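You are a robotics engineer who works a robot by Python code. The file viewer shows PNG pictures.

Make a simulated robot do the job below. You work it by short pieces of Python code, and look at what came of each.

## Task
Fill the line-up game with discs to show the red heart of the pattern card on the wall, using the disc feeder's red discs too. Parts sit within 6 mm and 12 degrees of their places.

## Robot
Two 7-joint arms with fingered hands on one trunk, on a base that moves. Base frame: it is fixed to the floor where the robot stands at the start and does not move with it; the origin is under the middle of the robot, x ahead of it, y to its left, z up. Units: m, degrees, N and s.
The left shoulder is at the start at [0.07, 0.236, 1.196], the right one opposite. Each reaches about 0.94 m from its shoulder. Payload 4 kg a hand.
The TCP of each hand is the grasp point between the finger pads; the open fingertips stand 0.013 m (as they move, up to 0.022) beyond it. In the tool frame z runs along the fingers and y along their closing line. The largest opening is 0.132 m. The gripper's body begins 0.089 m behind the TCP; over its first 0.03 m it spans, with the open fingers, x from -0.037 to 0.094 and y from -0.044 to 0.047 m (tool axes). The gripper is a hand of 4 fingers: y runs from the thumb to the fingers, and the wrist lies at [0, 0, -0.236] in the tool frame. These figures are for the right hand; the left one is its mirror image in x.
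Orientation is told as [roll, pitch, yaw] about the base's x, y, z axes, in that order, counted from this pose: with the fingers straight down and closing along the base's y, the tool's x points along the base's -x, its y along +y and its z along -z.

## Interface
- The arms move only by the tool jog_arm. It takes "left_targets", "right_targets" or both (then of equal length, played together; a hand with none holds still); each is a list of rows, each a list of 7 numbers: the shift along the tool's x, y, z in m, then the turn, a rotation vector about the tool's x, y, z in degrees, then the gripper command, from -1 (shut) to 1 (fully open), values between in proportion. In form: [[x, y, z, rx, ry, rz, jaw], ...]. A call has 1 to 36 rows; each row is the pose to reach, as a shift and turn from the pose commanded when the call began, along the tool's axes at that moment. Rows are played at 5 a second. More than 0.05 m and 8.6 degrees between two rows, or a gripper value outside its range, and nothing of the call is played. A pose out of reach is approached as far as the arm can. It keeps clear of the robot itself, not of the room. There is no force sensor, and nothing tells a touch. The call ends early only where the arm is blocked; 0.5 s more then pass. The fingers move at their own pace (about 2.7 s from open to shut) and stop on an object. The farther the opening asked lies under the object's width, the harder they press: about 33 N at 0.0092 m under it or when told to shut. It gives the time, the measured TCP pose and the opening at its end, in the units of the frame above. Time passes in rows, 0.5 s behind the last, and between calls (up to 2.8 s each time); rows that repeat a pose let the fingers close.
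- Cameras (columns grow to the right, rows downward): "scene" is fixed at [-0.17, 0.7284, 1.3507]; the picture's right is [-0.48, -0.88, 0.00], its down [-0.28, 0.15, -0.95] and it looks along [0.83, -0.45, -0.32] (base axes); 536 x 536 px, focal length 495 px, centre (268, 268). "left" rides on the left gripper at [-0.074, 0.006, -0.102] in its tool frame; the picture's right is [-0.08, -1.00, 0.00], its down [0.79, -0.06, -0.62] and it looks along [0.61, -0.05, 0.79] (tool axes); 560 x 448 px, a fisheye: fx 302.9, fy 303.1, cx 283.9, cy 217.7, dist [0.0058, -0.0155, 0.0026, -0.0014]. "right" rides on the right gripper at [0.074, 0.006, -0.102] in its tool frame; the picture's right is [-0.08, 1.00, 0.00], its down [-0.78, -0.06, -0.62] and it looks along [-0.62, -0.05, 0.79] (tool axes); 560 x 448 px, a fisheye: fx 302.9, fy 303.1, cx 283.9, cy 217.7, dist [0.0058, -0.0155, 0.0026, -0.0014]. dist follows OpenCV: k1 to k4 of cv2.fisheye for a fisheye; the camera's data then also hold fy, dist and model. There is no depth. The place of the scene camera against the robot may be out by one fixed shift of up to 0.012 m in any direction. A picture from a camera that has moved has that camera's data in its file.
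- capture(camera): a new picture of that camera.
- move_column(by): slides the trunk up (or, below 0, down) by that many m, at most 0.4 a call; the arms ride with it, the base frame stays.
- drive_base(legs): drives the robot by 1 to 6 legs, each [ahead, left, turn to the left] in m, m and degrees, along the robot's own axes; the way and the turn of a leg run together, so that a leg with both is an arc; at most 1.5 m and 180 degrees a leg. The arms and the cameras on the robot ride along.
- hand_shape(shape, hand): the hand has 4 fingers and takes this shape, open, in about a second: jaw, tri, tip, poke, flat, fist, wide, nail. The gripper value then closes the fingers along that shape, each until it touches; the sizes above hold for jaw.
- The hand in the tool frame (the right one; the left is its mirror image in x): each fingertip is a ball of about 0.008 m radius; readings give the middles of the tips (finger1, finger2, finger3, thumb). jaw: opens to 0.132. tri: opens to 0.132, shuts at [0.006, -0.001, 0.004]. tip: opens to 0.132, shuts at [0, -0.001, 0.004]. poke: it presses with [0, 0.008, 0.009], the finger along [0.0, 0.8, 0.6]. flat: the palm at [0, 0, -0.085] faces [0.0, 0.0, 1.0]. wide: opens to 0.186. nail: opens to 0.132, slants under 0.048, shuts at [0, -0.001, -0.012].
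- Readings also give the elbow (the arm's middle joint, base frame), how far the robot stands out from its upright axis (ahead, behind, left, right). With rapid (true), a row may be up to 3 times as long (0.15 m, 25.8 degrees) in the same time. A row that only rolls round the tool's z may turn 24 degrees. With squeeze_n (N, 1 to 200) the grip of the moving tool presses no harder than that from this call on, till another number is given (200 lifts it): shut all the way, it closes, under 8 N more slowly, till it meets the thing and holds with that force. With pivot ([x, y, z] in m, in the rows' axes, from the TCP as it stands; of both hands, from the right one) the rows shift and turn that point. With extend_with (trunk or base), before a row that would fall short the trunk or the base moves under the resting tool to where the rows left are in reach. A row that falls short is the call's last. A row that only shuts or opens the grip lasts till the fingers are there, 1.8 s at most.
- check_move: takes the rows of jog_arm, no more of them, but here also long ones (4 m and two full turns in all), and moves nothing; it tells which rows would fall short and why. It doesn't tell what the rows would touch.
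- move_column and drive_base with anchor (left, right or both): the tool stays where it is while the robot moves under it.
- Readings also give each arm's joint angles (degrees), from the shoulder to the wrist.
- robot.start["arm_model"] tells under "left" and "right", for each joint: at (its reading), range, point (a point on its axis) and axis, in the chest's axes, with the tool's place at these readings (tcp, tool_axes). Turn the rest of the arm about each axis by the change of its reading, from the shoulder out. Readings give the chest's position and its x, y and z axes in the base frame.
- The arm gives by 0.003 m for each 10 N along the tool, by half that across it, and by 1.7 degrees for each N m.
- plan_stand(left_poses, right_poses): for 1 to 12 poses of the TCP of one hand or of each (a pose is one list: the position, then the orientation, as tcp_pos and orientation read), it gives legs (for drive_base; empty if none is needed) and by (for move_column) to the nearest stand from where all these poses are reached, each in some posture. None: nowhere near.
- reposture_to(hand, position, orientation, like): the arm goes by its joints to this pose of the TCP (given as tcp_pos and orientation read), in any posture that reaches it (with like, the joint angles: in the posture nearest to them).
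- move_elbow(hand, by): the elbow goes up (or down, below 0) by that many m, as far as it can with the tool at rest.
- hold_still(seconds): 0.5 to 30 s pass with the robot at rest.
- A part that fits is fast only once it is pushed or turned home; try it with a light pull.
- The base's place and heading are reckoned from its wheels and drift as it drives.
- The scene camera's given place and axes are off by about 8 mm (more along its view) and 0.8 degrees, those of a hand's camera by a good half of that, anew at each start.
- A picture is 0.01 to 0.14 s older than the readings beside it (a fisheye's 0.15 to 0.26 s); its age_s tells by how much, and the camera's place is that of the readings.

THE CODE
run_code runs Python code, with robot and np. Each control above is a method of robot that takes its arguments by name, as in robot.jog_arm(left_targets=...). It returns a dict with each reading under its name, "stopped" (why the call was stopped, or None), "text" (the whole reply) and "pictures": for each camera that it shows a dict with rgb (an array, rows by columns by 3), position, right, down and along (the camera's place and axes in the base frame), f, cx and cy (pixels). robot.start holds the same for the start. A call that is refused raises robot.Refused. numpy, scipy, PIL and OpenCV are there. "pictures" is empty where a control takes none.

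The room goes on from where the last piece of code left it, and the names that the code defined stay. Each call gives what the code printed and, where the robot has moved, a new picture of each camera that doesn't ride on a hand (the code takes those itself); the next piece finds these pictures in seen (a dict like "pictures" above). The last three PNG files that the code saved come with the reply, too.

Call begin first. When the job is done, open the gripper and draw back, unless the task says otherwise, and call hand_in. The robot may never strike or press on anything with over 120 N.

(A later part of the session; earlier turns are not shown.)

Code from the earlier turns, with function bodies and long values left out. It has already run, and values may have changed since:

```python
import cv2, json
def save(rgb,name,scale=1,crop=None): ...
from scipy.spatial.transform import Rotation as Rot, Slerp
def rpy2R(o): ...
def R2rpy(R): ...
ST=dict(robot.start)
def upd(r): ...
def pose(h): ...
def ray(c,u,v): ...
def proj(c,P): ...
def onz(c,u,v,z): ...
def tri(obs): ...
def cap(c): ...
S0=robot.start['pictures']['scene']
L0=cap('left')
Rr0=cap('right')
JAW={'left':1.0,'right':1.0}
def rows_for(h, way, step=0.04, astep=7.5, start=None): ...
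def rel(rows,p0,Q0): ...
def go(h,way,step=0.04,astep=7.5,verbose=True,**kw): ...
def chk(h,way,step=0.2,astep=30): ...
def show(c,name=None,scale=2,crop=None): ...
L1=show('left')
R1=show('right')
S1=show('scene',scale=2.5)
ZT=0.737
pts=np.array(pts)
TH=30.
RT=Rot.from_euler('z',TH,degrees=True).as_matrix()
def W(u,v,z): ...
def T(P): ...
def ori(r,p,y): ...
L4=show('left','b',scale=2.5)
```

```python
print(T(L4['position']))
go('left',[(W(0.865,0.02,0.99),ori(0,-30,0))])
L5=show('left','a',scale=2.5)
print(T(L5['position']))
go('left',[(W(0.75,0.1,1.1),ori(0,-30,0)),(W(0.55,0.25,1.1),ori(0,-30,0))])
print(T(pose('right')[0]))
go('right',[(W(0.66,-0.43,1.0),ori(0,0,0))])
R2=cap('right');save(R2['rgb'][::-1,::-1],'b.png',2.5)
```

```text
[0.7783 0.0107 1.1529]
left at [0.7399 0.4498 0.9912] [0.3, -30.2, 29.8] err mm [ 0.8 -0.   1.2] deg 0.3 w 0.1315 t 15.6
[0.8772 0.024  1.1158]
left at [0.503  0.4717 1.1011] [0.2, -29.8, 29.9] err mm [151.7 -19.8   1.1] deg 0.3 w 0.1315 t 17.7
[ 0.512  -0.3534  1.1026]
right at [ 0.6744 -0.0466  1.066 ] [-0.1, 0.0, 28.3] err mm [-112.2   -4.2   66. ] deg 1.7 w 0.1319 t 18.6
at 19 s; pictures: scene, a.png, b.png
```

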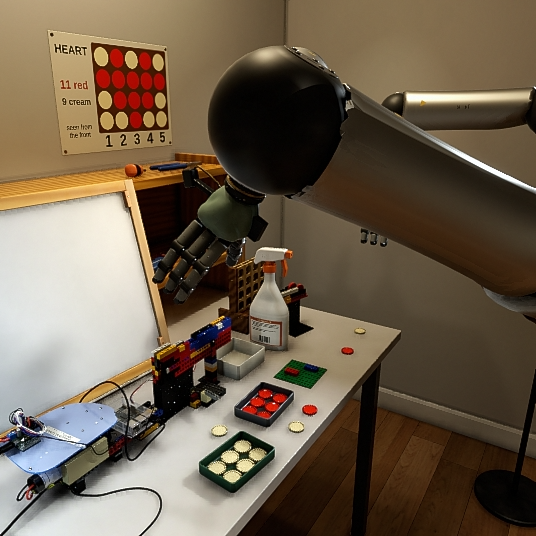

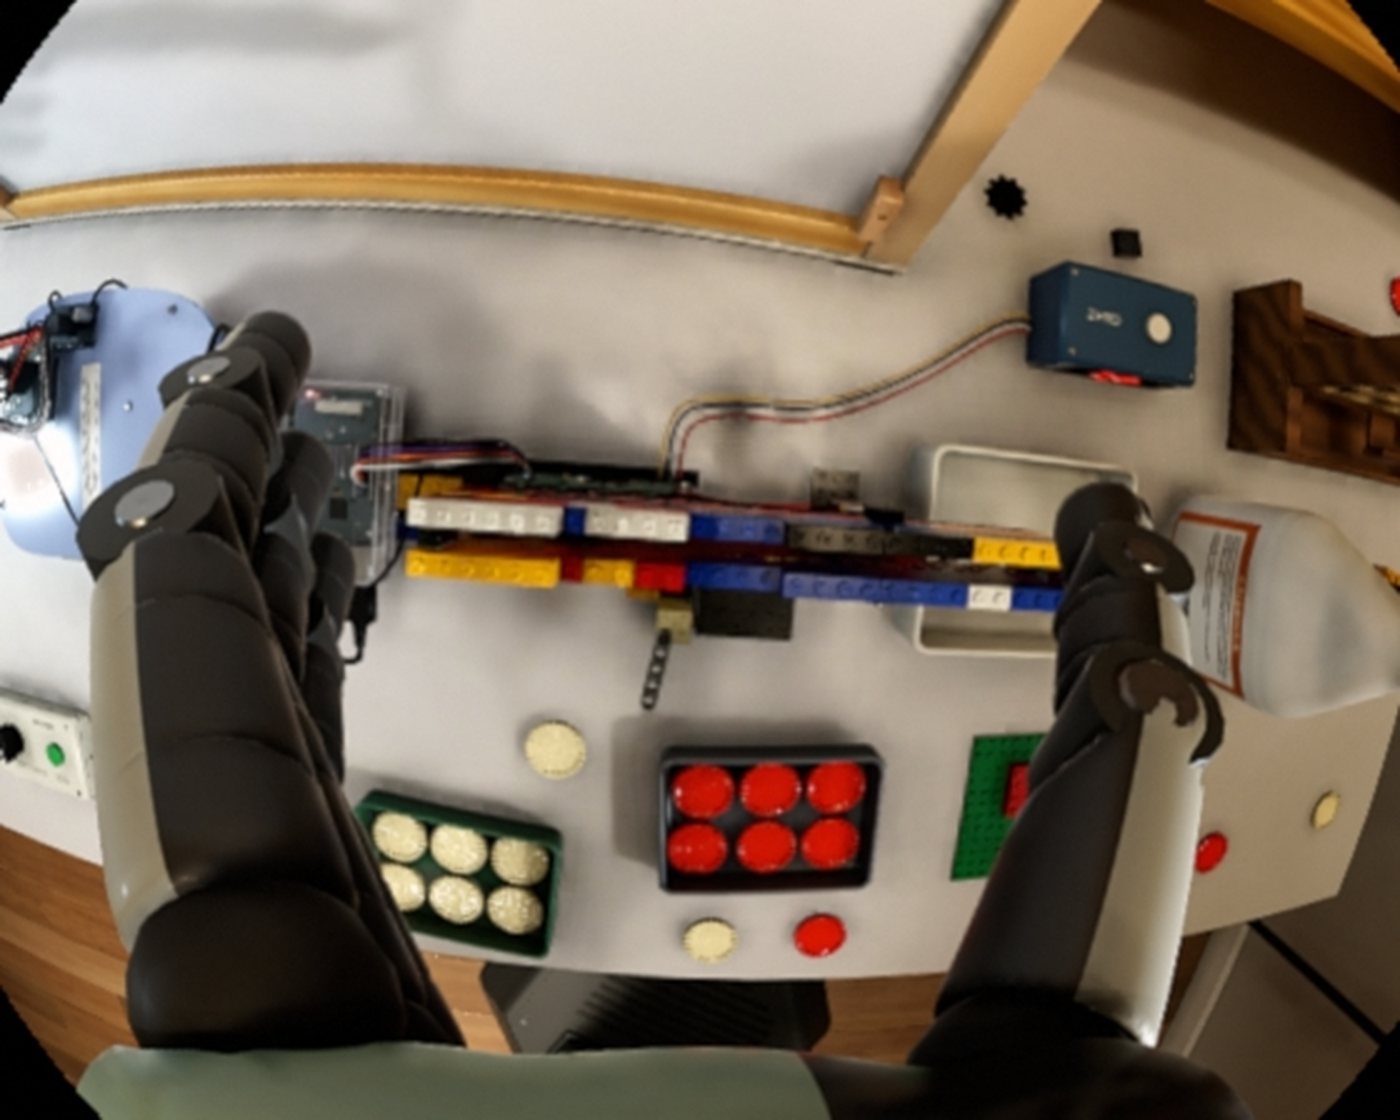

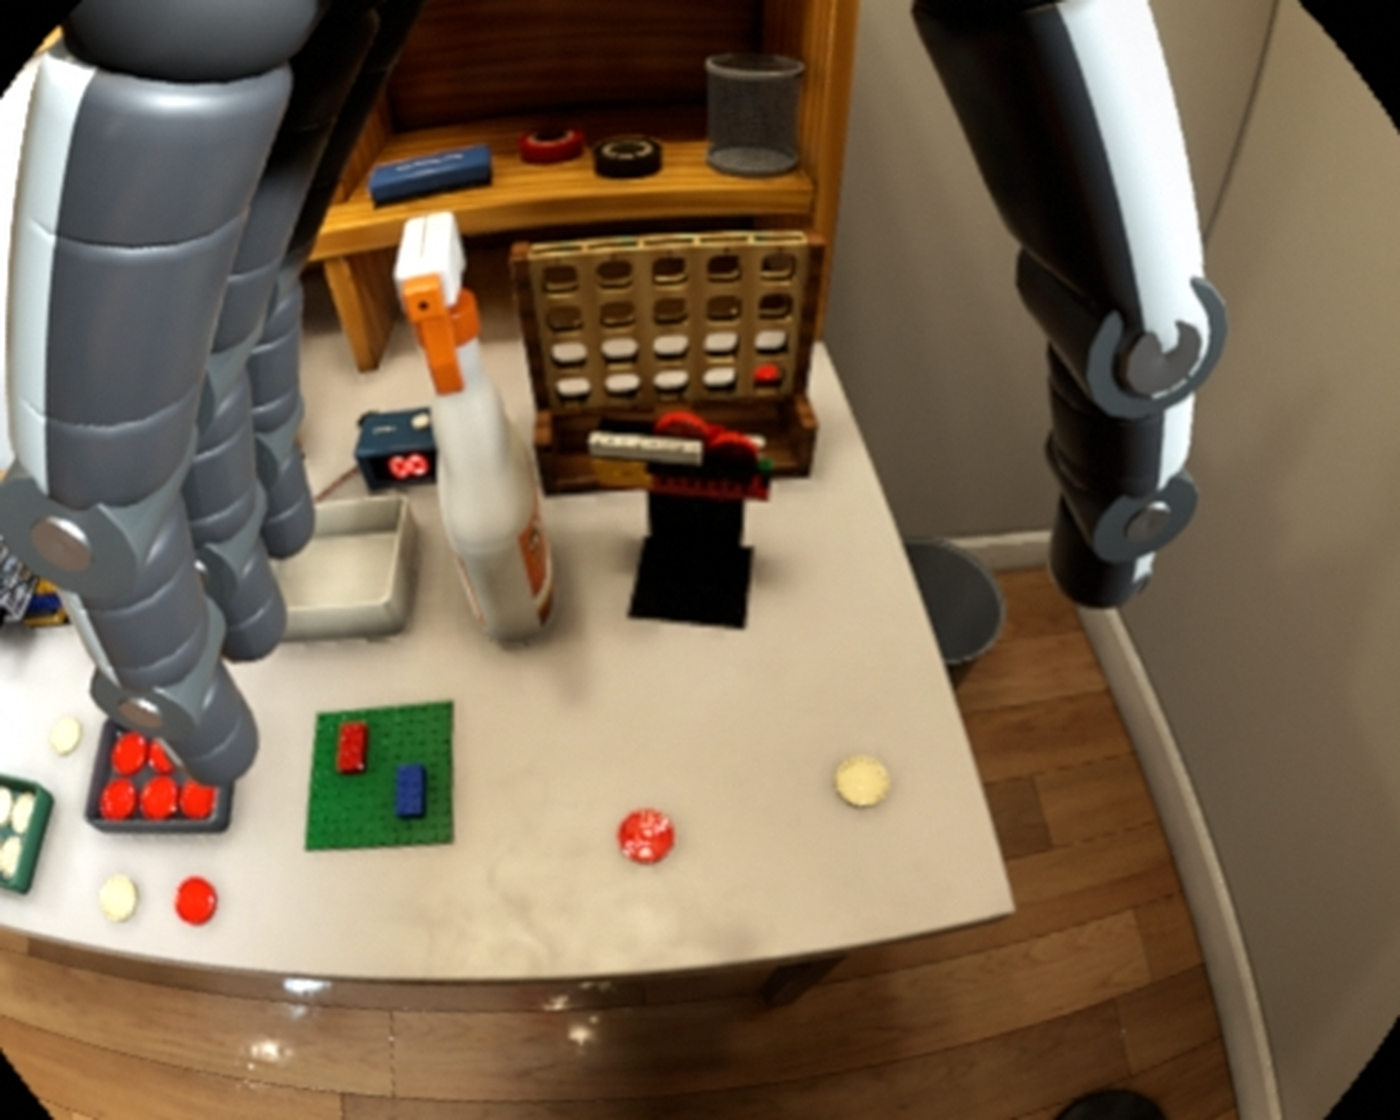

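```python
print(ST['text'])
print('lamp',T(onz(Rr0,131,84,0.02)),T(onz(S0,1265/2.5,1240/2.5,0.02)))
print('leg',T(onz(Rr0,281,92,0.0)))
print('wall',T(onz(Rr0,150/2,245/2,0.0)),T(onz(Rr0,495/2,560/2,0.0)))
def fl(u,v,s): return 559-(u/s-0.5+0.5/s), 447-(v/s-0.5+0.5/s)
print('disc behind via hole',T(onz(R2,*fl(766,373,2.5),0.742)),T(onz(R1,498/2,593/2,0.742)),'left cam',T(onz(L5,1400/2.5,297/2.5,0.742)))
```

```text
time_s: 18.6
left_tcp_pos: [0.5009, 0.4716, 1.103]
left_orientation: [0.2, -29.9, 29.9]
left_width: 0.1315
left_shape: jaw
left_fingertips: [[-0.0229, 0.0746, 0.0052], [0.0002, 0.0737, 0.0044], [0.0226, 0.0738, 0.005], [0.0003, -0.0762, 0.0042]]
left_joint angles: [167.1, 66.8, -146.3, 119.4, -84.4, 0.9, -109.8]
left_elbow: [0.1304, 0.5495, 1.3397]
right_tcp_pos: [0.6744, -0.0466, 1.066]
right_orientation: [-0.1, 0.0, 28.3]
right_width: 0.1319
right_shape: jaw
right_fingertips: [[0.0231, 0.0736, 0.0045], [-0.0004, 0.074, 0.0042], [-0.0228, 0.0741, 0.0058], [-0.0004, -0.075, 0.0038]]
right_joint angles: [121.1, -12.5, -145.9, 41.6, -70.2, 65.6, 21.9]
right_elbow: [0.3718, -0.144, 1.3493]
right hand out of reach, approached as far as the arm can: row 2 (row 2: joint 3 at its end (1 is at the shoulder); short by 0.01 m and 0.0 degrees)
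right joints allow a turn about the tool's z of: [160.0, -200.0]
trunk travel left (down, up): [-0.675, 0.265]
robot x, y, heading: [0.0001, 0.0021, 0.1]
stands out: [0.729, 0.288, 0.633, 0.302]
chest position: [0.0045, 0.0032, 1.1959]
chest axes: [[1.0, -0.0001, -0.0031], [0.0001, 1.0, -0.0018], [0.0031, 0.0018, 1.0]]
lamp [ 0.1914 -0.9458  0.02  ] [ 0.2235 -0.9192  0.02  ]
leg [ 0.6006 -0.4984  0.    ]
wall [ 0.0998 -1.3164  0.    ] [ 1.3725 -1.2755  0.    ]
disc behind via hole [ 1.0487 -0.503   0.742 ] [ 1.041  -0.5038  0.742 ] left cam [ 1.0426 -0.4946  0.742 ]
at 19 s; pictures: none, as the robot has not moved
```

```python
from scipy.optimize import least_squares
AM=robot.start['arm_model']
def chest():
    return np.array(ST['chest position']),np.array(ST['chest axes']).T
def fk_c(h,q):
    m=AM[h];Rm=np.eye(3);t=np.zeros(3);pts=[]
    for i in range(7):
        a=np.array(m['axis'][i]);a=a/np.linalg.norm(a);p=np.array(m['point'][i])
        pts.append(Rm@p+t)
        Ri=Rot.from_rotvec(a*np.radians(q[i]-m['at'][i])).as_matrix()
        t=Rm@(p-Ri@p)+t;Rm=Rm@Ri
    return Rm@np.array(m['tcp'])+t,Rm@np.array(m['tool_axes']).T,np.array(pts)
def fk(h,q,ch=None):
    c,C=ch if ch is not None else chest()
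    p,Q,pts=fk_c(h,q);return C@p+c,C@Q,pts@C.T+c
for h in('left','right'):
    p,Q,pts=fk(h,ST[h+'_joint angles']);print(p,R2rpy(Q),ST[h+'_tcp_pos'],ST[h+'_orientation'],pts[3],ST[h+'_elbow'])
def ik(h,p,Q,q0,ch=None,wc=0.0):
    rg=np.array(AM[h]['range']);mid=rg.mean(1);hw=(rg[:,1]-rg[:,0])/2
    def f(q):
        pp,QQ,_=fk(h,q,ch)
        return np.r_[(pp-p)*1000,np.degrees(Rot.from_matrix(QQ@Q.T).as_rotvec())*3,wc*((q-mid)/hw)**3,(q-q0)*0.002]
    r=least_squares(f,np.clip(q0,rg[:,0]+.1,rg[:,1]-.1),bounds=(rg[:,0],rg[:,1]),max_nfev=60)
    q=r.x;return q,np.linalg.norm(f(q)[:6]),np.min(np.minimum(q-rg[:,0],rg[:,1]-q))
def iks(h,p,Q,ch=None,n=12,wc=1.0,seed=0):
    rng=np.random.default_rng(seed);rg=np.array(AM[h]['range']);out=[]
    for _ in range(n):
        q,e,m=ik(h,p,Q,rng.uniform(rg[:,0],rg[:,1])*0.8,ch,wc)
        if e<2 and not any(np.abs(q-o[0]).max()<15 for o in out): out.append((q,e,m))
    return sorted(out,key=lambda o:-o[2])
def mkch(u,v,z,head=0): return W(u,v,z),RT@Rot.from_euler('z',head,degrees=True).as_matrix()
ch=mkch(0.22,-0.2,1.196)
for name,p,Q in [('pick',W(0.65,-0.1,0.745),ori(0,0,0)),('pick180',W(0.65,-0.1,0.745),ori(0,0,180)),('ins',W(0.96,-0.42,0.95),ori(0,-90,0)),('ins180',W(0.96,-0.42,0.95),ori(0,-90,0)@np.diag([-1,-1,1])),('insdown',W(0.96,-0.42,0.95),ori(0,0,90))]:
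    for h in('left','right'):
        for q,e,m in iks(h,p,Q,ch,8): print(name,h,np.round(q),round(m),T(fk(h,q,ch)[2][3]))
```

```text
[0.4979 0.4722 1.1058] [  0.1511 -30.1495  29.7805] [0.5009, 0.4716, 1.103] [0.2, -29.9, 29.9] [0.1302 0.5502 1.3388] [0.1304, 0.5495, 1.3397]
[ 0.6726 -0.0478  1.0694] [-0.1187 -0.2669 28.2813] [0.6744, -0.0466, 1.066] [-0.1, 0.0, 28.3] [ 0.3711 -0.141   1.3473] [0.3718, -0.144, 1.3493]
pick left [  91.   24. -118.  109.  -63.   -8.  -97.] 21 [0.6159 0.1476 1.1889]
pick right [  88.   -9. -115.   83.  -66.    1.   92.] 14 [ 0.6249 -0.3565  1.1748]
pick right [  19.  -10.  -49.   90.   22. -112.  -61.] 3 [ 0.4169 -0.3503  0.8846]
pick180 left [  88.   25. -115.  108.  -66.   -9.   82.] 18 [0.6132 0.1535 1.1757]
pick180 right [  88.   -9. -115.   83.  -65.    1.  -87.] 14 [ 0.6249 -0.3564  1.1753]
pick180 right [  21.  -10.  -52.   89.   30. -112.  114.] 3 [ 0.4254 -0.3542  0.8873]
ins left [  66.  -23. -113.   39.   32.  -65.  172.] 0 [ 0.5639 -0.1277  1.0617]
ins left [  75.  -23. -120.   44.    6.  -71. -158.] 0 [ 0.5803 -0.1262  1.1003]
ins right [ 19.  28. -35.  99.  27. -25. -65.] 45 [ 0.4125 -0.5809  0.9049]
ins right [ 44.  44. -77.  97.  46. -36. -43.] 38 [ 0.4823 -0.6541  1.0068]
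ins right [ 12.  14. -18. 100.  16. -21. -78.] 37 [ 0.3873 -0.5133  0.8714]
ins180 left [  68.  -23. -115.   40.   28.  -67.   -3.] 0 [ 0.5678 -0.1267  1.0689]
ins180 right [ 11.  11. -14. 100.  12. -21.  99.] 34 [ 0.383  -0.4945  0.8662]
insdown right [  79.    2.   12.   18.  -58. -104. -127.] 11 [ 0.6328 -0.4574  1.1635]
at 19 s; pictures: none, as the robot has not moved
```

```python
def go(h,way,step=0.04,astep=7.5,verbose=True,**kw):
    rows=rows_for(h,way,step,astep)
    p0,Q0=pose(h);ok=True
    while rows:
        ch=rows[:36];rows=rows[36:]
        r=upd(robot.jog_arm(**{h+'_targets':rel(ch,p0,Q0)},**kw))
        JAW[h]=ch[-1][2]
        p0,Q0=ch[-1][0],ch[-1][1]
        extra=[l for l in r['text'].split('\n') if ('row' in l or 'block' in l or 'short' in l)]
        if r['stopped'] or extra:
            print('!!',r['stopped'],extra);ok=False;break
    p,Q=pose(h)
    if verbose: print(h,'T',T(p),np.round(R2rpy(RT.T@Q),1),'err',np.round(T(p-p0)*1000,1),round(np.degrees(Rot.from_matrix(Q.T@Q0).magnitude()),1),'w',ST[h+'_width'],'q',np.round(ST[h+'_joint angles']).astype(int),'t',ST['time_s'])
    return ok
def rep(h,p,Q,like=None):
    kw={} if like is None else {'like':[float(x) for x in like]}
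    r=upd(robot.reposture_to(hand=h,position=[float(x) for x in p],orientation=[float(x) for x in R2rpy(Q)],**kw))
    pp,QQ=pose(h)
    print(h,'rep',r['stopped'],T(pp),np.round(R2rpy(RT.T@QQ),1),'q',np.round(ST[h+'_joint angles']).astype(int),'elbow',T(ST[h+'_elbow']))
    return r
for h,p in(('left',[0.40,0.28,1.12]),('right',[0.42,-0.2,1.15])):
    for q,e,m in iks(h,np.array(p),rpy2R([0,0,0]),None,8): print(h,np.round(q),round(m),fk(h,q)[2][3])
```

```text
left [ -11.  140.   34.  125.  -67.   47. -115.] 7 [0.1496 0.4496 1.4614]
left [ 160.   47. -132.  124.  -81.   43. -117.] 3 [0.1781 0.4771 1.4255]
right [ 156.   35. -126.  117.  -75.   49.   71.] 9 [ 0.2068 -0.414   1.4618]
right [-19. 147.  48. 118. -69.  51.  73.] 0 [ 0.1912 -0.403   1.4762]
at 19 s; pictures: none, as the robot has not moved
```

```python
r=upd(robot.move_column(by=0.2));print(r['stopped'],ST['chest position'],ST['left_tcp_pos'],ST['right_tcp_pos'])
for h,p,o in(('left',[0.38,0.30,1.1],[0,-30,0]),('right',[0.42,-0.2,1.12],[0,-30,0])):
    s=iks(h,np.array(p),rpy2R(o),None,8)
    for q,e,m in s: print(h,np.round(q),round(m),fk(h,q)[2][3])
```

```text
None [0.0054, 0.0032, 1.3941] [0.5026, 0.4731, 1.3013] [0.6767, -0.0459, 1.2656]
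at 22 s; pictures: scene
```

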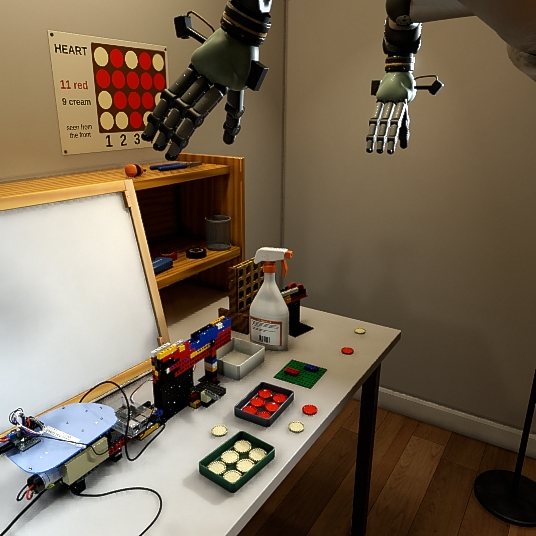

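```python
for h,p,o in(('left',[0.45,0.32,1.06],[0,-10,0]),('right',[0.45,-0.25,1.08],[0,-10,0])):
    s=iks(h,np.array(p),rpy2R(o),None,10)
    for q,e,m in s: print(h,np.round(q),round(m),fk(h,q)[2][3])
for z in(1.1,1.2,1.3,1.4):
    ch=mkch(0.2,-0.25,z)
    for name,p,Q in [('pick',W(0.65,-0.1,0.745),ori(0,0,0)),('pick2',W(0.63,0.12,0.745),ori(0,0,45)),('ins',W(0.96,-0.42,0.95),ori(0,-90,0)),('ins45',W(0.96,-0.42,0.95),ori(0,-45,0))]:
        s=iks('right',p,Q,ch,6)
        print(z,name,(np.round(s[0][0]),round(s[0][2]),T(fk('right',s[0][0],ch)[2][3])) if s else None)
```

```text
left [ 107.   66. -116.  126.  -73.   -9. -122.] 11 [0.2355 0.5433 1.4303]
left [130. -17. 147. 128.  36.  -1. -95.] 0 [0.3464 0.1519 1.5908]
right [ 113.   54. -120.  129.  -70.   -6.   72.] 14 [ 0.2871 -0.4973  1.4692]
right [-50. 136.  37. 130. -53.  -2.  75.] 11 [ 0.2896 -0.4612  1.5435]
1.1 pick (array([ 102.,  -16., -114.,   78.,  -65.,   17.,   95.]), 7, array([ 0.5867, -0.362 ,  1.1583]))
1.1 pick2 None
1.1 ins (array([ 22.,   9., -22., 103.,  20., -34., -85.]), 32, array([ 0.4242, -0.5316,  0.7926]))
1.1 ins45 (array([ 45.,   0., -10.,  93.,   1., -93., -81.]), 22, array([ 0.533 , -0.4816,  0.8757]))
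1.2 pick (array([  85.,  -17., -113.,   67.,  -68.,    4.,   86.]), 6, array([ 0.5873, -0.3565,  1.1606]))
1.2 pick2 None
1.2 ins (array([ 21.,  18., -35.,  93.,  29., -23., -72.]), 41, array([ 0.4128, -0.5775,  0.8971]))
1.2 ins45 (array([ 39.,   8., -12.,  89., -41., -79., -37.]), 31, array([ 0.5097, -0.5307,  0.9545]))
1.3 pick (array([ 24., -19., -36.,  60., -37., -90., -13.]), 4, array([ 0.4193, -0.3577,  1.0146]))
1.3 pick2 None
1.3 ins (array([ 14.,   5., -20.,  80.,  18.,  -4., -82.]), 28, array([ 0.3778, -0.5058,  0.9703]))
1.3 ins45 (array([ 41.,  23., -36.,  83., -36., -61., -19.]), 46, array([ 0.5018, -0.6057,  1.0723]))
1.4 pick (array([ 33., -20., -49.,  31., -32., -64., -10.]), 3, array([ 0.4587, -0.3424,  1.1477]))
1.4 pick2 None
1.4 ins (array([ 35.,  16., -77.,  49.,  51., -11., -33.]), 33, array([ 0.4671, -0.5527,  1.1229]))
1.4 ins45 (array([ 39.,  24., -48.,  73., -18., -50., -25.]), 47, array([ 0.4908, -0.605 ,  1.1611]))
at 22 s; pictures: none, as the robot has not moved
```

```python
rep('left',[0.45,0.32,1.06],rpy2R([0,-10,0]),[107,66,-116,126,-73,-9,-122])
rep('right',[0.45,-0.25,1.08],rpy2R([0,-10,0]),[113,54,-120,129,-70,-6,72])
def base():
    x,y,h=ST['robot x, y, heading'];t=T([x,y,0]);return t[0],t[1],h-TH
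def drive_to(u,v,head=0,**kw):
    bu,bv,bh=base();legs=[]
    if abs(head-bh)>0.7: legs.append([0,0,float(head-bh)])
    a=np.radians(head if legs else bh);du,dv=u-bu,v-bv
    if np.hypot(du,dv)>0.004: legs.append([float(du*np.cos(a)+dv*np.sin(a)),float(-du*np.sin(a)+dv*np.cos(a)),0])
    if legs:
        r=upd(robot.drive_base(legs=legs,**kw));print('base',r['stopped'],np.round(base(),3),'t',ST['time_s'])
drive_to(0.12,-0.2,0)
print(ST['text'])
```

```text
left rep None [0.5493 0.0522 1.0589] [  0.1  -9.9 -29.7] q [ 102   67 -111  126  -74  -10 -122] elbow [0.472  0.3551 1.4233]
right rep None [ 0.2643 -0.4434  1.0802] [  0.  -10.  -29.8] q [ 112   54 -120  129  -70   -7   72] elbow [-0.003  -0.5788  1.4724]
base None [ 0.117 -0.2    0.   ] t 31.5
time_s: 31.5
left_tcp_pos: [0.435, 0.3821, 1.0595]
left_orientation: [0.1, -9.9, 30.2]
left_width: 0.1315
left_shape: jaw
left_fingertips: [[-0.0229, 0.0746, 0.0052], [0.0002, 0.0737, 0.0044], [0.0226, 0.0738, 0.005], [0.0003, -0.0762, 0.0042]]
left_joint angles: [102.5, 66.8, -111.0, 125.9, -74.1, -10.1, -122.3]
left_elbow: [0.133, 0.4671, 1.4239]
right_tcp_pos: [0.7193, -0.1129, 1.0774]
right_orientation: [0.1, -9.9, 30.1]
right_width: 0.1319
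right_shape: jaw
right_fingertips: [[0.0231, 0.0736, 0.0045], [-0.0004, 0.074, 0.0042], [-0.0228, 0.0741, 0.0058], [-0.0004, -0.075, 0.0038]]
right_joint angles: [112.3, 53.7, -119.7, 129.4, -70.0, -6.6, 72.5]
right_elbow: [0.7002, -0.4091, 1.4728]
trunk travel left (down, up): [-0.879, 0.061]
robot x, y, heading: [0.2015, -0.1143, 30.0]
stands out: [0.528, 0.288, 0.618, 0.577]
chest position: [0.2083, -0.1167, 1.3998]
chest axes: [[0.8664, 0.4993, -0.0036], [-0.4993, 0.8664, 0.0005], [0.0034, 0.0014, 1.0]]
at 32 s; pictures: scene
```

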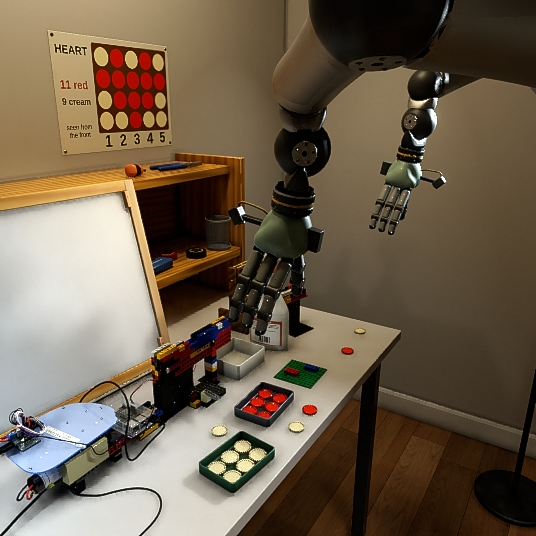

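```python
def showR(name,scale=2.5,crop=None):
    p=cap('right');save(p['rgb'][::-1,::-1],name+'.png',scale,crop);return p
R3=showR('a')
go('right',[(W(0.70,-0.44,0.98),ori(0,-15,0)),(W(0.745,-0.44,0.89),ori(0,-25,0))])
R4=showR('b')
```

```text
right T [ 0.7457 -0.4358  0.8898] [ -0.1 -24.8  -0.1] err [ 0.7  4.2 -0.2] 0.3 w 0.1319 q [  85   35 -125   88  -36  -23   50] t 33.7
at 34 s; pictures: scene, a.png, b.png
```

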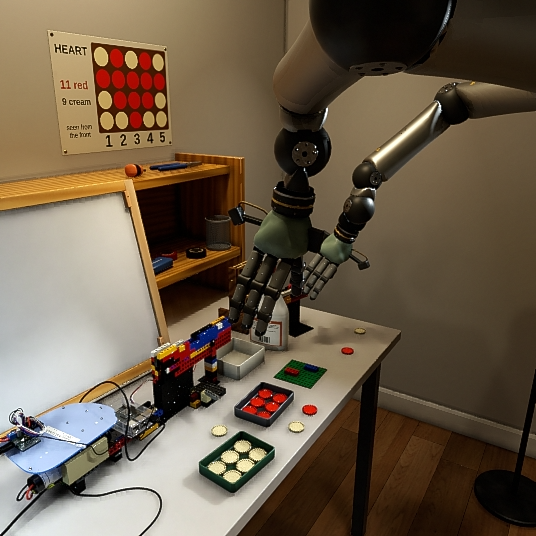

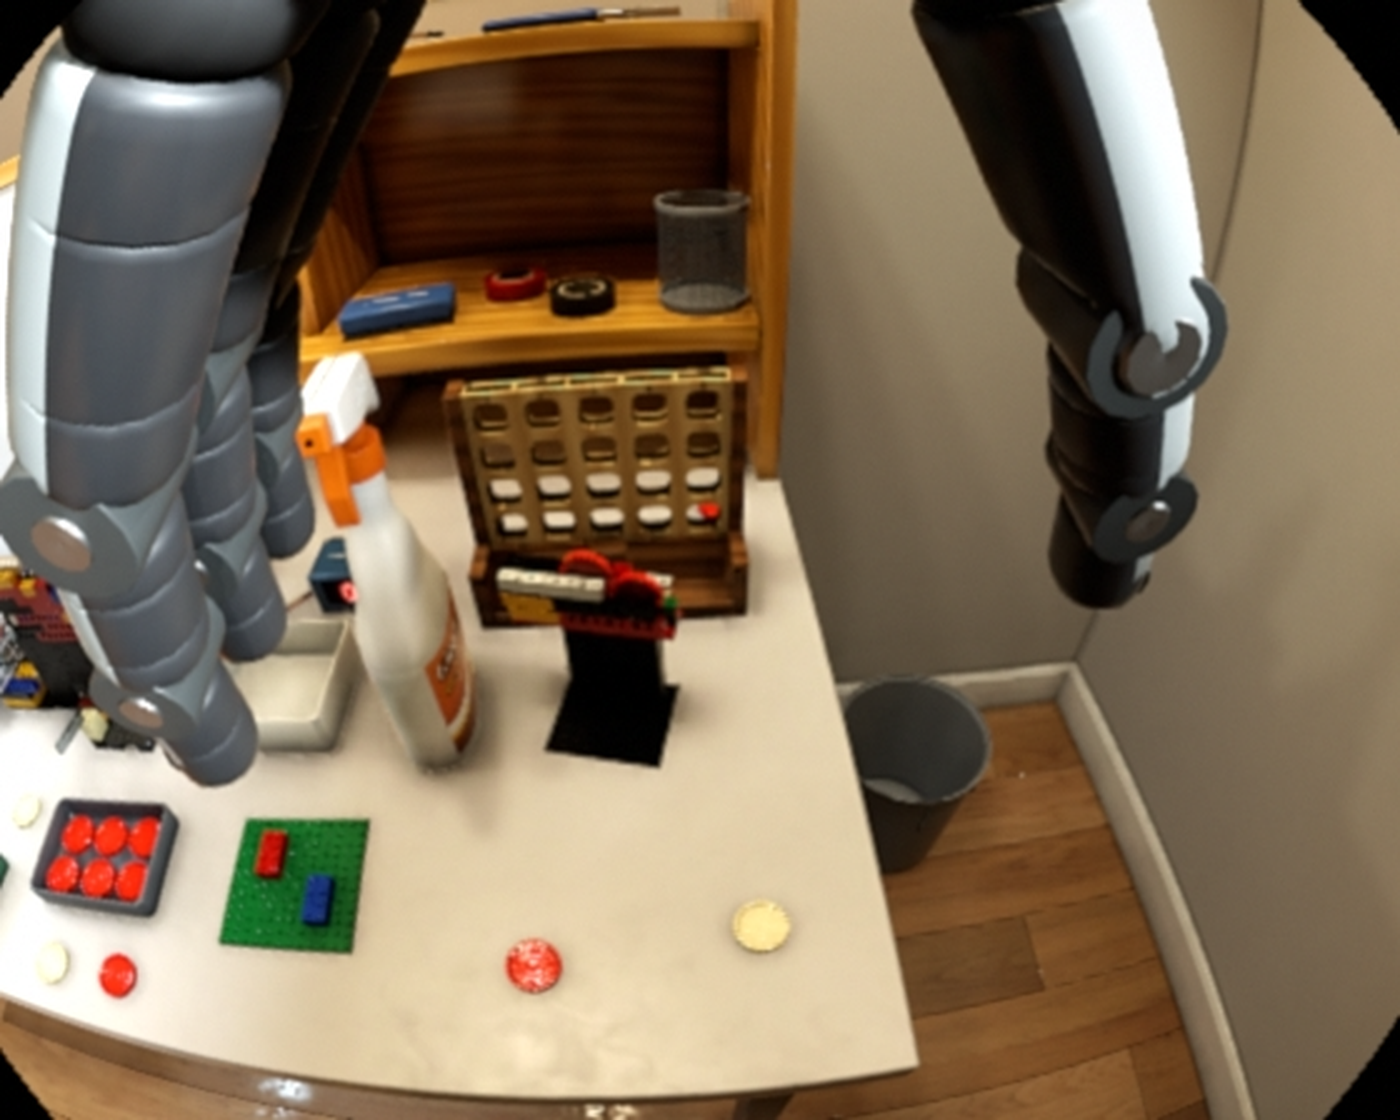

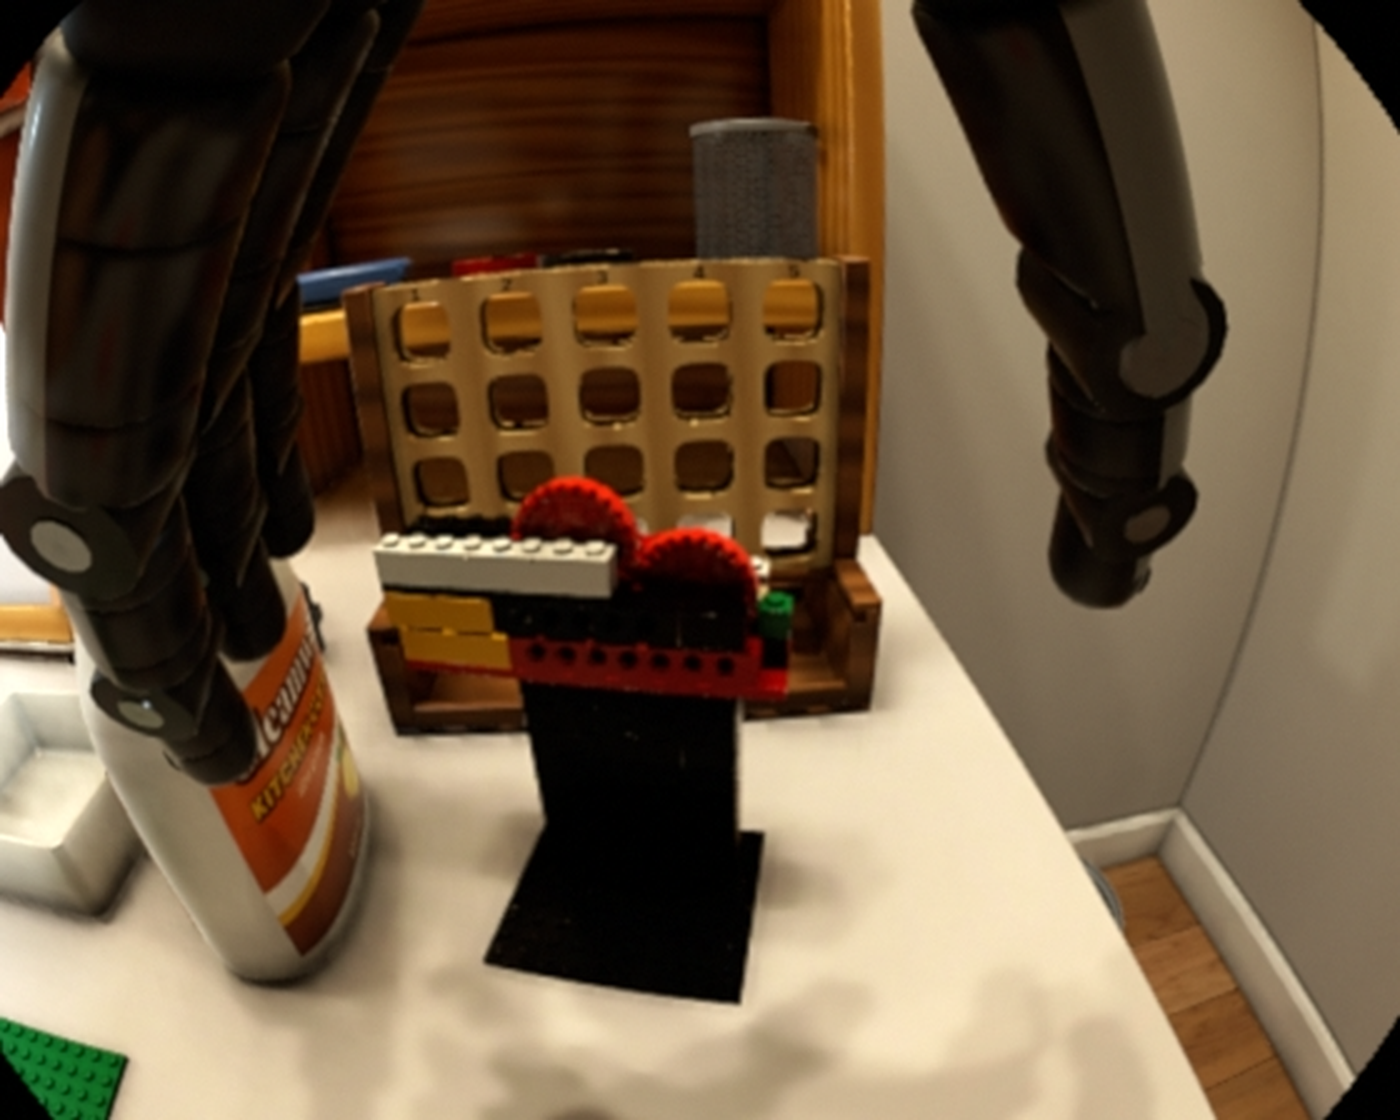

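```python
def F(u,v,s=2.5): return 559-((u+0.5)/s-0.5), 447-((v+0.5)/s-0.5)
def N(u,v,s=2.5): return (u+0.5)/s-0.5,(v+0.5)/s-0.5
for n,a,b in [('game TL post front',(446,392),(343,292)),('game TR post front',(745,378),(869,262)),('base FL bottom',(482,627),(398,735)),('base FR bottom',(747,613),(869,710)),
 ('hole 1 top',(490,414),(422,330)),('hole 5 top',(704,402),(792,310)),('hole 3 top',(597,408),(605,315)),('feeder plate FL',(547,750),(486,962)),('feeder plate FR',(660,765),(740,1001)),('disc1 top',(585,551),(575,478)),('disc2 top',(632,570),(697,530)),('green stud',(670,600),(777,598)),('cup top L',(655,198),(692,128)),('table back corner',(779,478),(872,535))]:
    P,e=tri([(R3,*F(*a)),(R4,*F(*b))]);print(n,T(P),e)
for n,a,b in [('shelf mid right front top',(757,318),(812,195)),('nozzle',(309,441),(423,307)),('head back',(355,355),(440,215))]:
    P,e=tri([(R3,*F(*a)),(R2,*F(*b))]);print(n,T(P),e)
print(T(tri([(S1,*N(598,620)),(R3,*F(757,318))])[0]),T(tri([(S1,*N(570,415)),(R3,*F(757,25))])[0]))
print('nozzle',T(tri([(S1,*N(731,635)),(R3,*F(309,441))])[0]),'back',T(tri([(S1,*N(648,622)),(R3,*F(350,355))])[0]))
```

```text
game TL post front [ 0.9377 -0.3133  0.9336] [0.0019, 0.0019]
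game TR post front [ 0.9303 -0.5202  0.9326] [0.0012, 0.0012]
base FL bottom [ 0.9031 -0.3089  0.7402] [0.0004, 0.0004]
base FR bottom [ 0.8949 -0.5224  0.7456] [0.0009, 0.0009]
hole 1 top [ 0.9394 -0.3429  0.9128] [0.0, 0.0]
hole 5 top [ 0.9381 -0.4921  0.9116] [0.0, 0.0]
hole 3 top [ 0.9367 -0.418   0.9124] [0.0003, 0.0003]
feeder plate FL [ 0.7674 -0.3727  0.758 ] [0.0004, 0.0004]
feeder plate FR [ 0.7455 -0.4464  0.7656] [0.0007, 0.0007]
disc1 top [ 0.8134 -0.4122  0.8883] [0.0004, 0.0004]
disc2 top [ 0.8082 -0.4401  0.8753] [0.0021, 0.0021]
green stud [ 0.7964 -0.4598  0.8609] [0.0007, 0.0007]
cup top L [ 1.1368 -0.4695  1.0088] [0.0006, 0.0006]
table back corner [ 1.0773 -0.5779  0.7456] [0.0001, 0.0001]
shelf mid right front top [ 1.1916 -0.5692  0.8638] [0.0023, 0.0023]
nozzle [ 0.7964 -0.2787  0.989 ] [0.001, 0.001]
head back [ 0.9108 -0.2681  0.9845] [0.0021, 0.0021]
[ 1.1014 -0.5542  0.8993] [ 1.1358 -0.5545  1.1589]
nozzle [ 0.7648 -0.2942  1.0008] back [ 0.8551 -0.2873  1.0019]
at 34 s; pictures: none, as the robot has not moved
```

```python
go('right',[(W(0.66,-0.42,0.97),ori(0,-10,0)),(W(0.62,-0.32,0.98),ori(0,0,0))])
r=upd(robot.hand_shape(shape='nail',hand='right'));print(ST['right_width'],ST['right_fingertips'])
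def grip(h,j,n=1,**kw):
    for _ in range(1):
        r=upd(robot.jog_arm(**{h+'_targets':[[0,0,0,0,0,0,float(j)]]*n},**kw))
    JAW[h]=j;print('grip',round(j,3),ST[h+'_width'],ST[h+'_fingertips'],r['stopped'])
def jw(w): return w/0.132*2-1
for w in(0.08,0.06,0.048,0.044):
    grip('right',jw(w))
R5=showR('a')
chk('left',[(W(0.62,-0.08,0.98),ori(-80,0,0))])
```

```text
right T [ 0.6163 -0.3227  0.9821] [ 0.2 -0.3  0.2] err [-3.7 -2.7  2.1] 0.4 w 0.1319 q [  96   26 -115  102  -66    0   75] t 35.5
0.132 [[0.0227, 0.1001, -0.0092], [-0.0004, 0.074, 0.0042], [-0.0229, 0.0994, -0.0093], [-0.0002, -0.0759, 0.0041]]
grip 0.212 0.0797 [[0.0228, 0.0985, -0.0076], [-0.0001, 0.048, 0.0053], [-0.0232, 0.096, -0.0052], [-0.0009, -0.0494, 0.0045]] None
grip -0.091 0.0594 [[0.0229, 0.0998, -0.0106], [0.0, 0.0364, -0.0019], [-0.0229, 0.0989, -0.0093], [0.0004, -0.0378, -0.0046]] None
grip -0.273 0.0487 [[0.0231, 0.1028, -0.0115], [0.0, 0.0313, -0.011], [-0.0225, 0.1006, -0.0113], [-0.0002, -0.0323, -0.0128]] None
grip -0.333 0.0407 [[0.0227, 0.0998, -0.0105], [0.0004, 0.0278, -0.0117], [-0.0235, 0.0998, -0.0098], [-0.0003, -0.0311, -0.0131]] None
every row is in reach
left fingertips at the last pose, as now bent (base frame): [[0.592, 0.26, 0.905], [0.572, 0.248, 0.905], [0.552, 0.237, 0.905], [0.584, 0.226, 1.053]]
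at 43 s; pictures: scene, a.png
```

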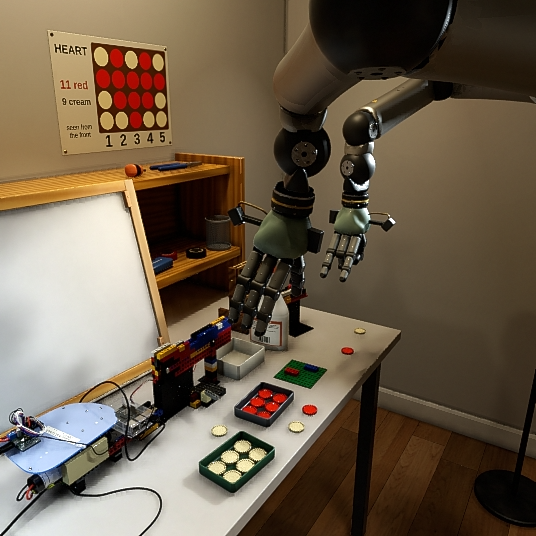

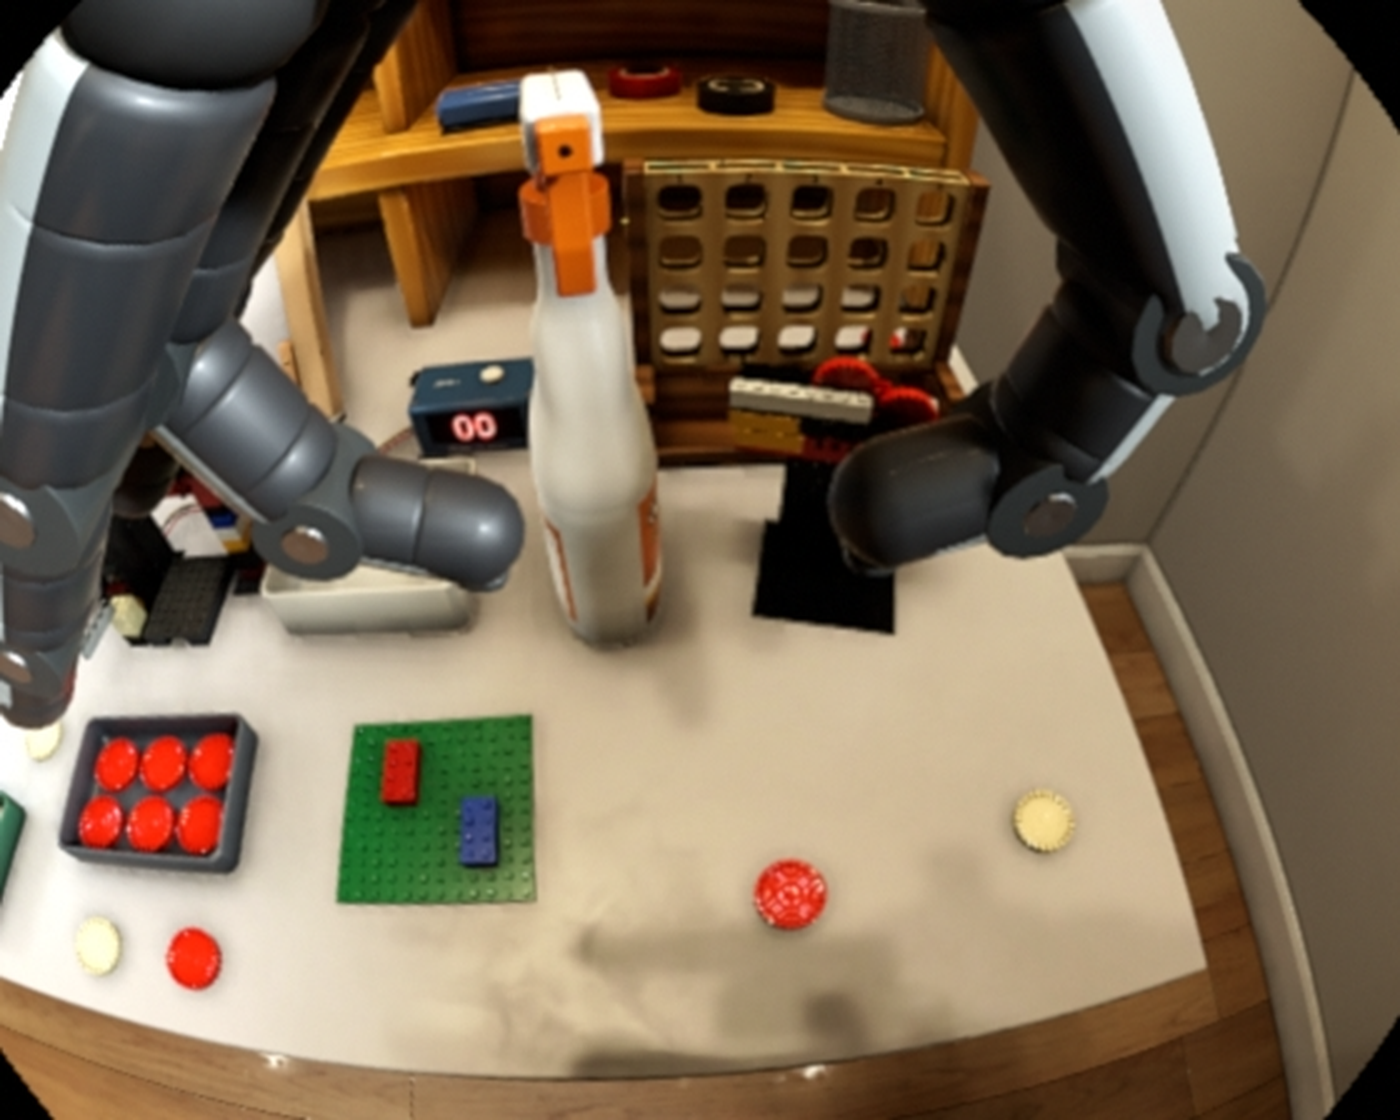

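```python
def snap(h,wait=0.5):
    if wait: upd(robot.hold_still(seconds=wait))
    r=robot.capture(camera=h);p=r['pictures'][h]
    if h!='scene':
        p['hand']=h;p['tcp']=pose(h);p['tips']=np.array(ST[h+'_fingertips']);p['q']=ST[h+'_joint angles']
    return p
def ortho(c,u0,v0,z,hu,hv,res=0.0005):
    # top view: up = +u, left = +v
    us=u0+hu-(np.arange(int(round(2*hu/res)))+.5)*res;vs=v0+hv-(np.arange(int(round(2*hv/res)))+.5)*res
    U,V=np.meshgrid(us,vs,indexing='ij')
    P=np.stack([U,V,np.full_like(U,z)],-1).reshape(-1,3)@RT.T
    px=proj(c,P).astype(np.float32).reshape(len(us),len(vs),2)
    return cv2.remap(np.ascontiguousarray(c['rgb']).astype(np.uint8),px[...,0],px[...,1],cv2.INTER_CUBIC),us,vs
grip('right',1.0)
upd(robot.hand_shape(shape='jaw',hand='right'))
CR=[]
views=[(0.62,-0.40,0.88,0,0,0),(0.60,-0.42,0.84,0,20,0),(0.64,-0.43,0.83,0,10,-45),(0.64,-0.43,0.83,15,0,-90),(0.62,-0.44,0.86,-15,10,-130),(0.60,-0.42,0.85,0,15,-45),(0.61,-0.43,0.85,0,0,40),(0.62,-0.43,0.86,0,10,85),(0.60,-0.42,0.87,15,0,40),(0.60,-0.42,0.82,0,-10,0)]
for u,v,z,a,b,c in views:
    ok=go('right',[(W(u,v,z),ori(a,b,c))])
    CR.append(snap('right'))
    if not ok: break
save(np.vstack([np.hstack([c['rgb'] for c in CR[i:i+3]]) for i in range(0,len(CR)-2,3)]),'a.png')
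```

```text
grip 1.0 0.1319 [[0.0227, 0.0998, -0.0105], [0.0, 0.0745, 0.0053], [-0.0233, 0.1031, -0.0116], [0.0006, -0.0751, 0.0043]] None
right T [ 0.6212 -0.3961  0.881 ] [-0.1  0.  -0. ] err [1.2 3.9 1. ] 0.1 w 0.1319 q [  86   31 -122   92  -56   -5   61] t 47.5
right T [ 0.6008 -0.4231  0.8399] [-0.  20.1  0.1] err [ 0.8 -3.1 -0.1] 0.1 w 0.1319 q [  79   21 -125   66  -64   20   47] t 49.3
right T [ 0.638  -0.4296  0.8296] [  0.1   9.9 -45. ] err [-2.   0.4 -0.4] 0.1 w 0.1319 q [  73   33 -112   73  -57    5   86] t 51.6
right T [ 0.6405 -0.4296  0.8314] [ 14.9   0.1 -90.3] err [0.5 0.4 1.4] 0.3 w 0.1319 q [  65   42 -103   93  -48  -31  133] t 53.9
right T [ 0.6204 -0.4405  0.8584] [ -15.6    9.6 -130.1] err [ 0.4 -0.5 -1.6] 0.7 w 0.1319 q [ 63  45 -90  80 -63   3 160] t 56.1
right T [ 0.6    -0.4204  0.8511] [  0.3  15.1 -44.8] err [-0.  -0.4  1.1] 0.3 w 0.1319 q [  73   38 -107   81  -60    6   88] t 59.5
right T [ 0.6092 -0.4296  0.8494] [-0.6  0.1 40.1] err [-0.8  0.4 -0.6] 0.6 w 0.1319 q [  83   34 -125   92  -52   -7   17] t 62.7
right T [ 0.6193 -0.4297  0.8617] [ 0.4 10.2 85.7] err [-0.7  0.3  1.7] 0.8 w 0.1319 q [  82   26 -123   86  -63   -9  -24] t 65.1
right T [ 0.6011 -0.4204  0.8697] [15.2 -0.1 40. ] err [ 1.1 -0.4 -0.3] 0.2 w 0.1319 q [  75   40 -108   84  -60    6    4] t 67.3
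right T [ 0.5999 -0.4208  0.8196] [ -0.2 -10.   -0.4] err [-0.1 -0.8 -0.4] 0.5 w 0.1319 q [  65   41 -106   96  -52  -29   48] t 69.6
at 70 s; pictures: scene, a.png
```

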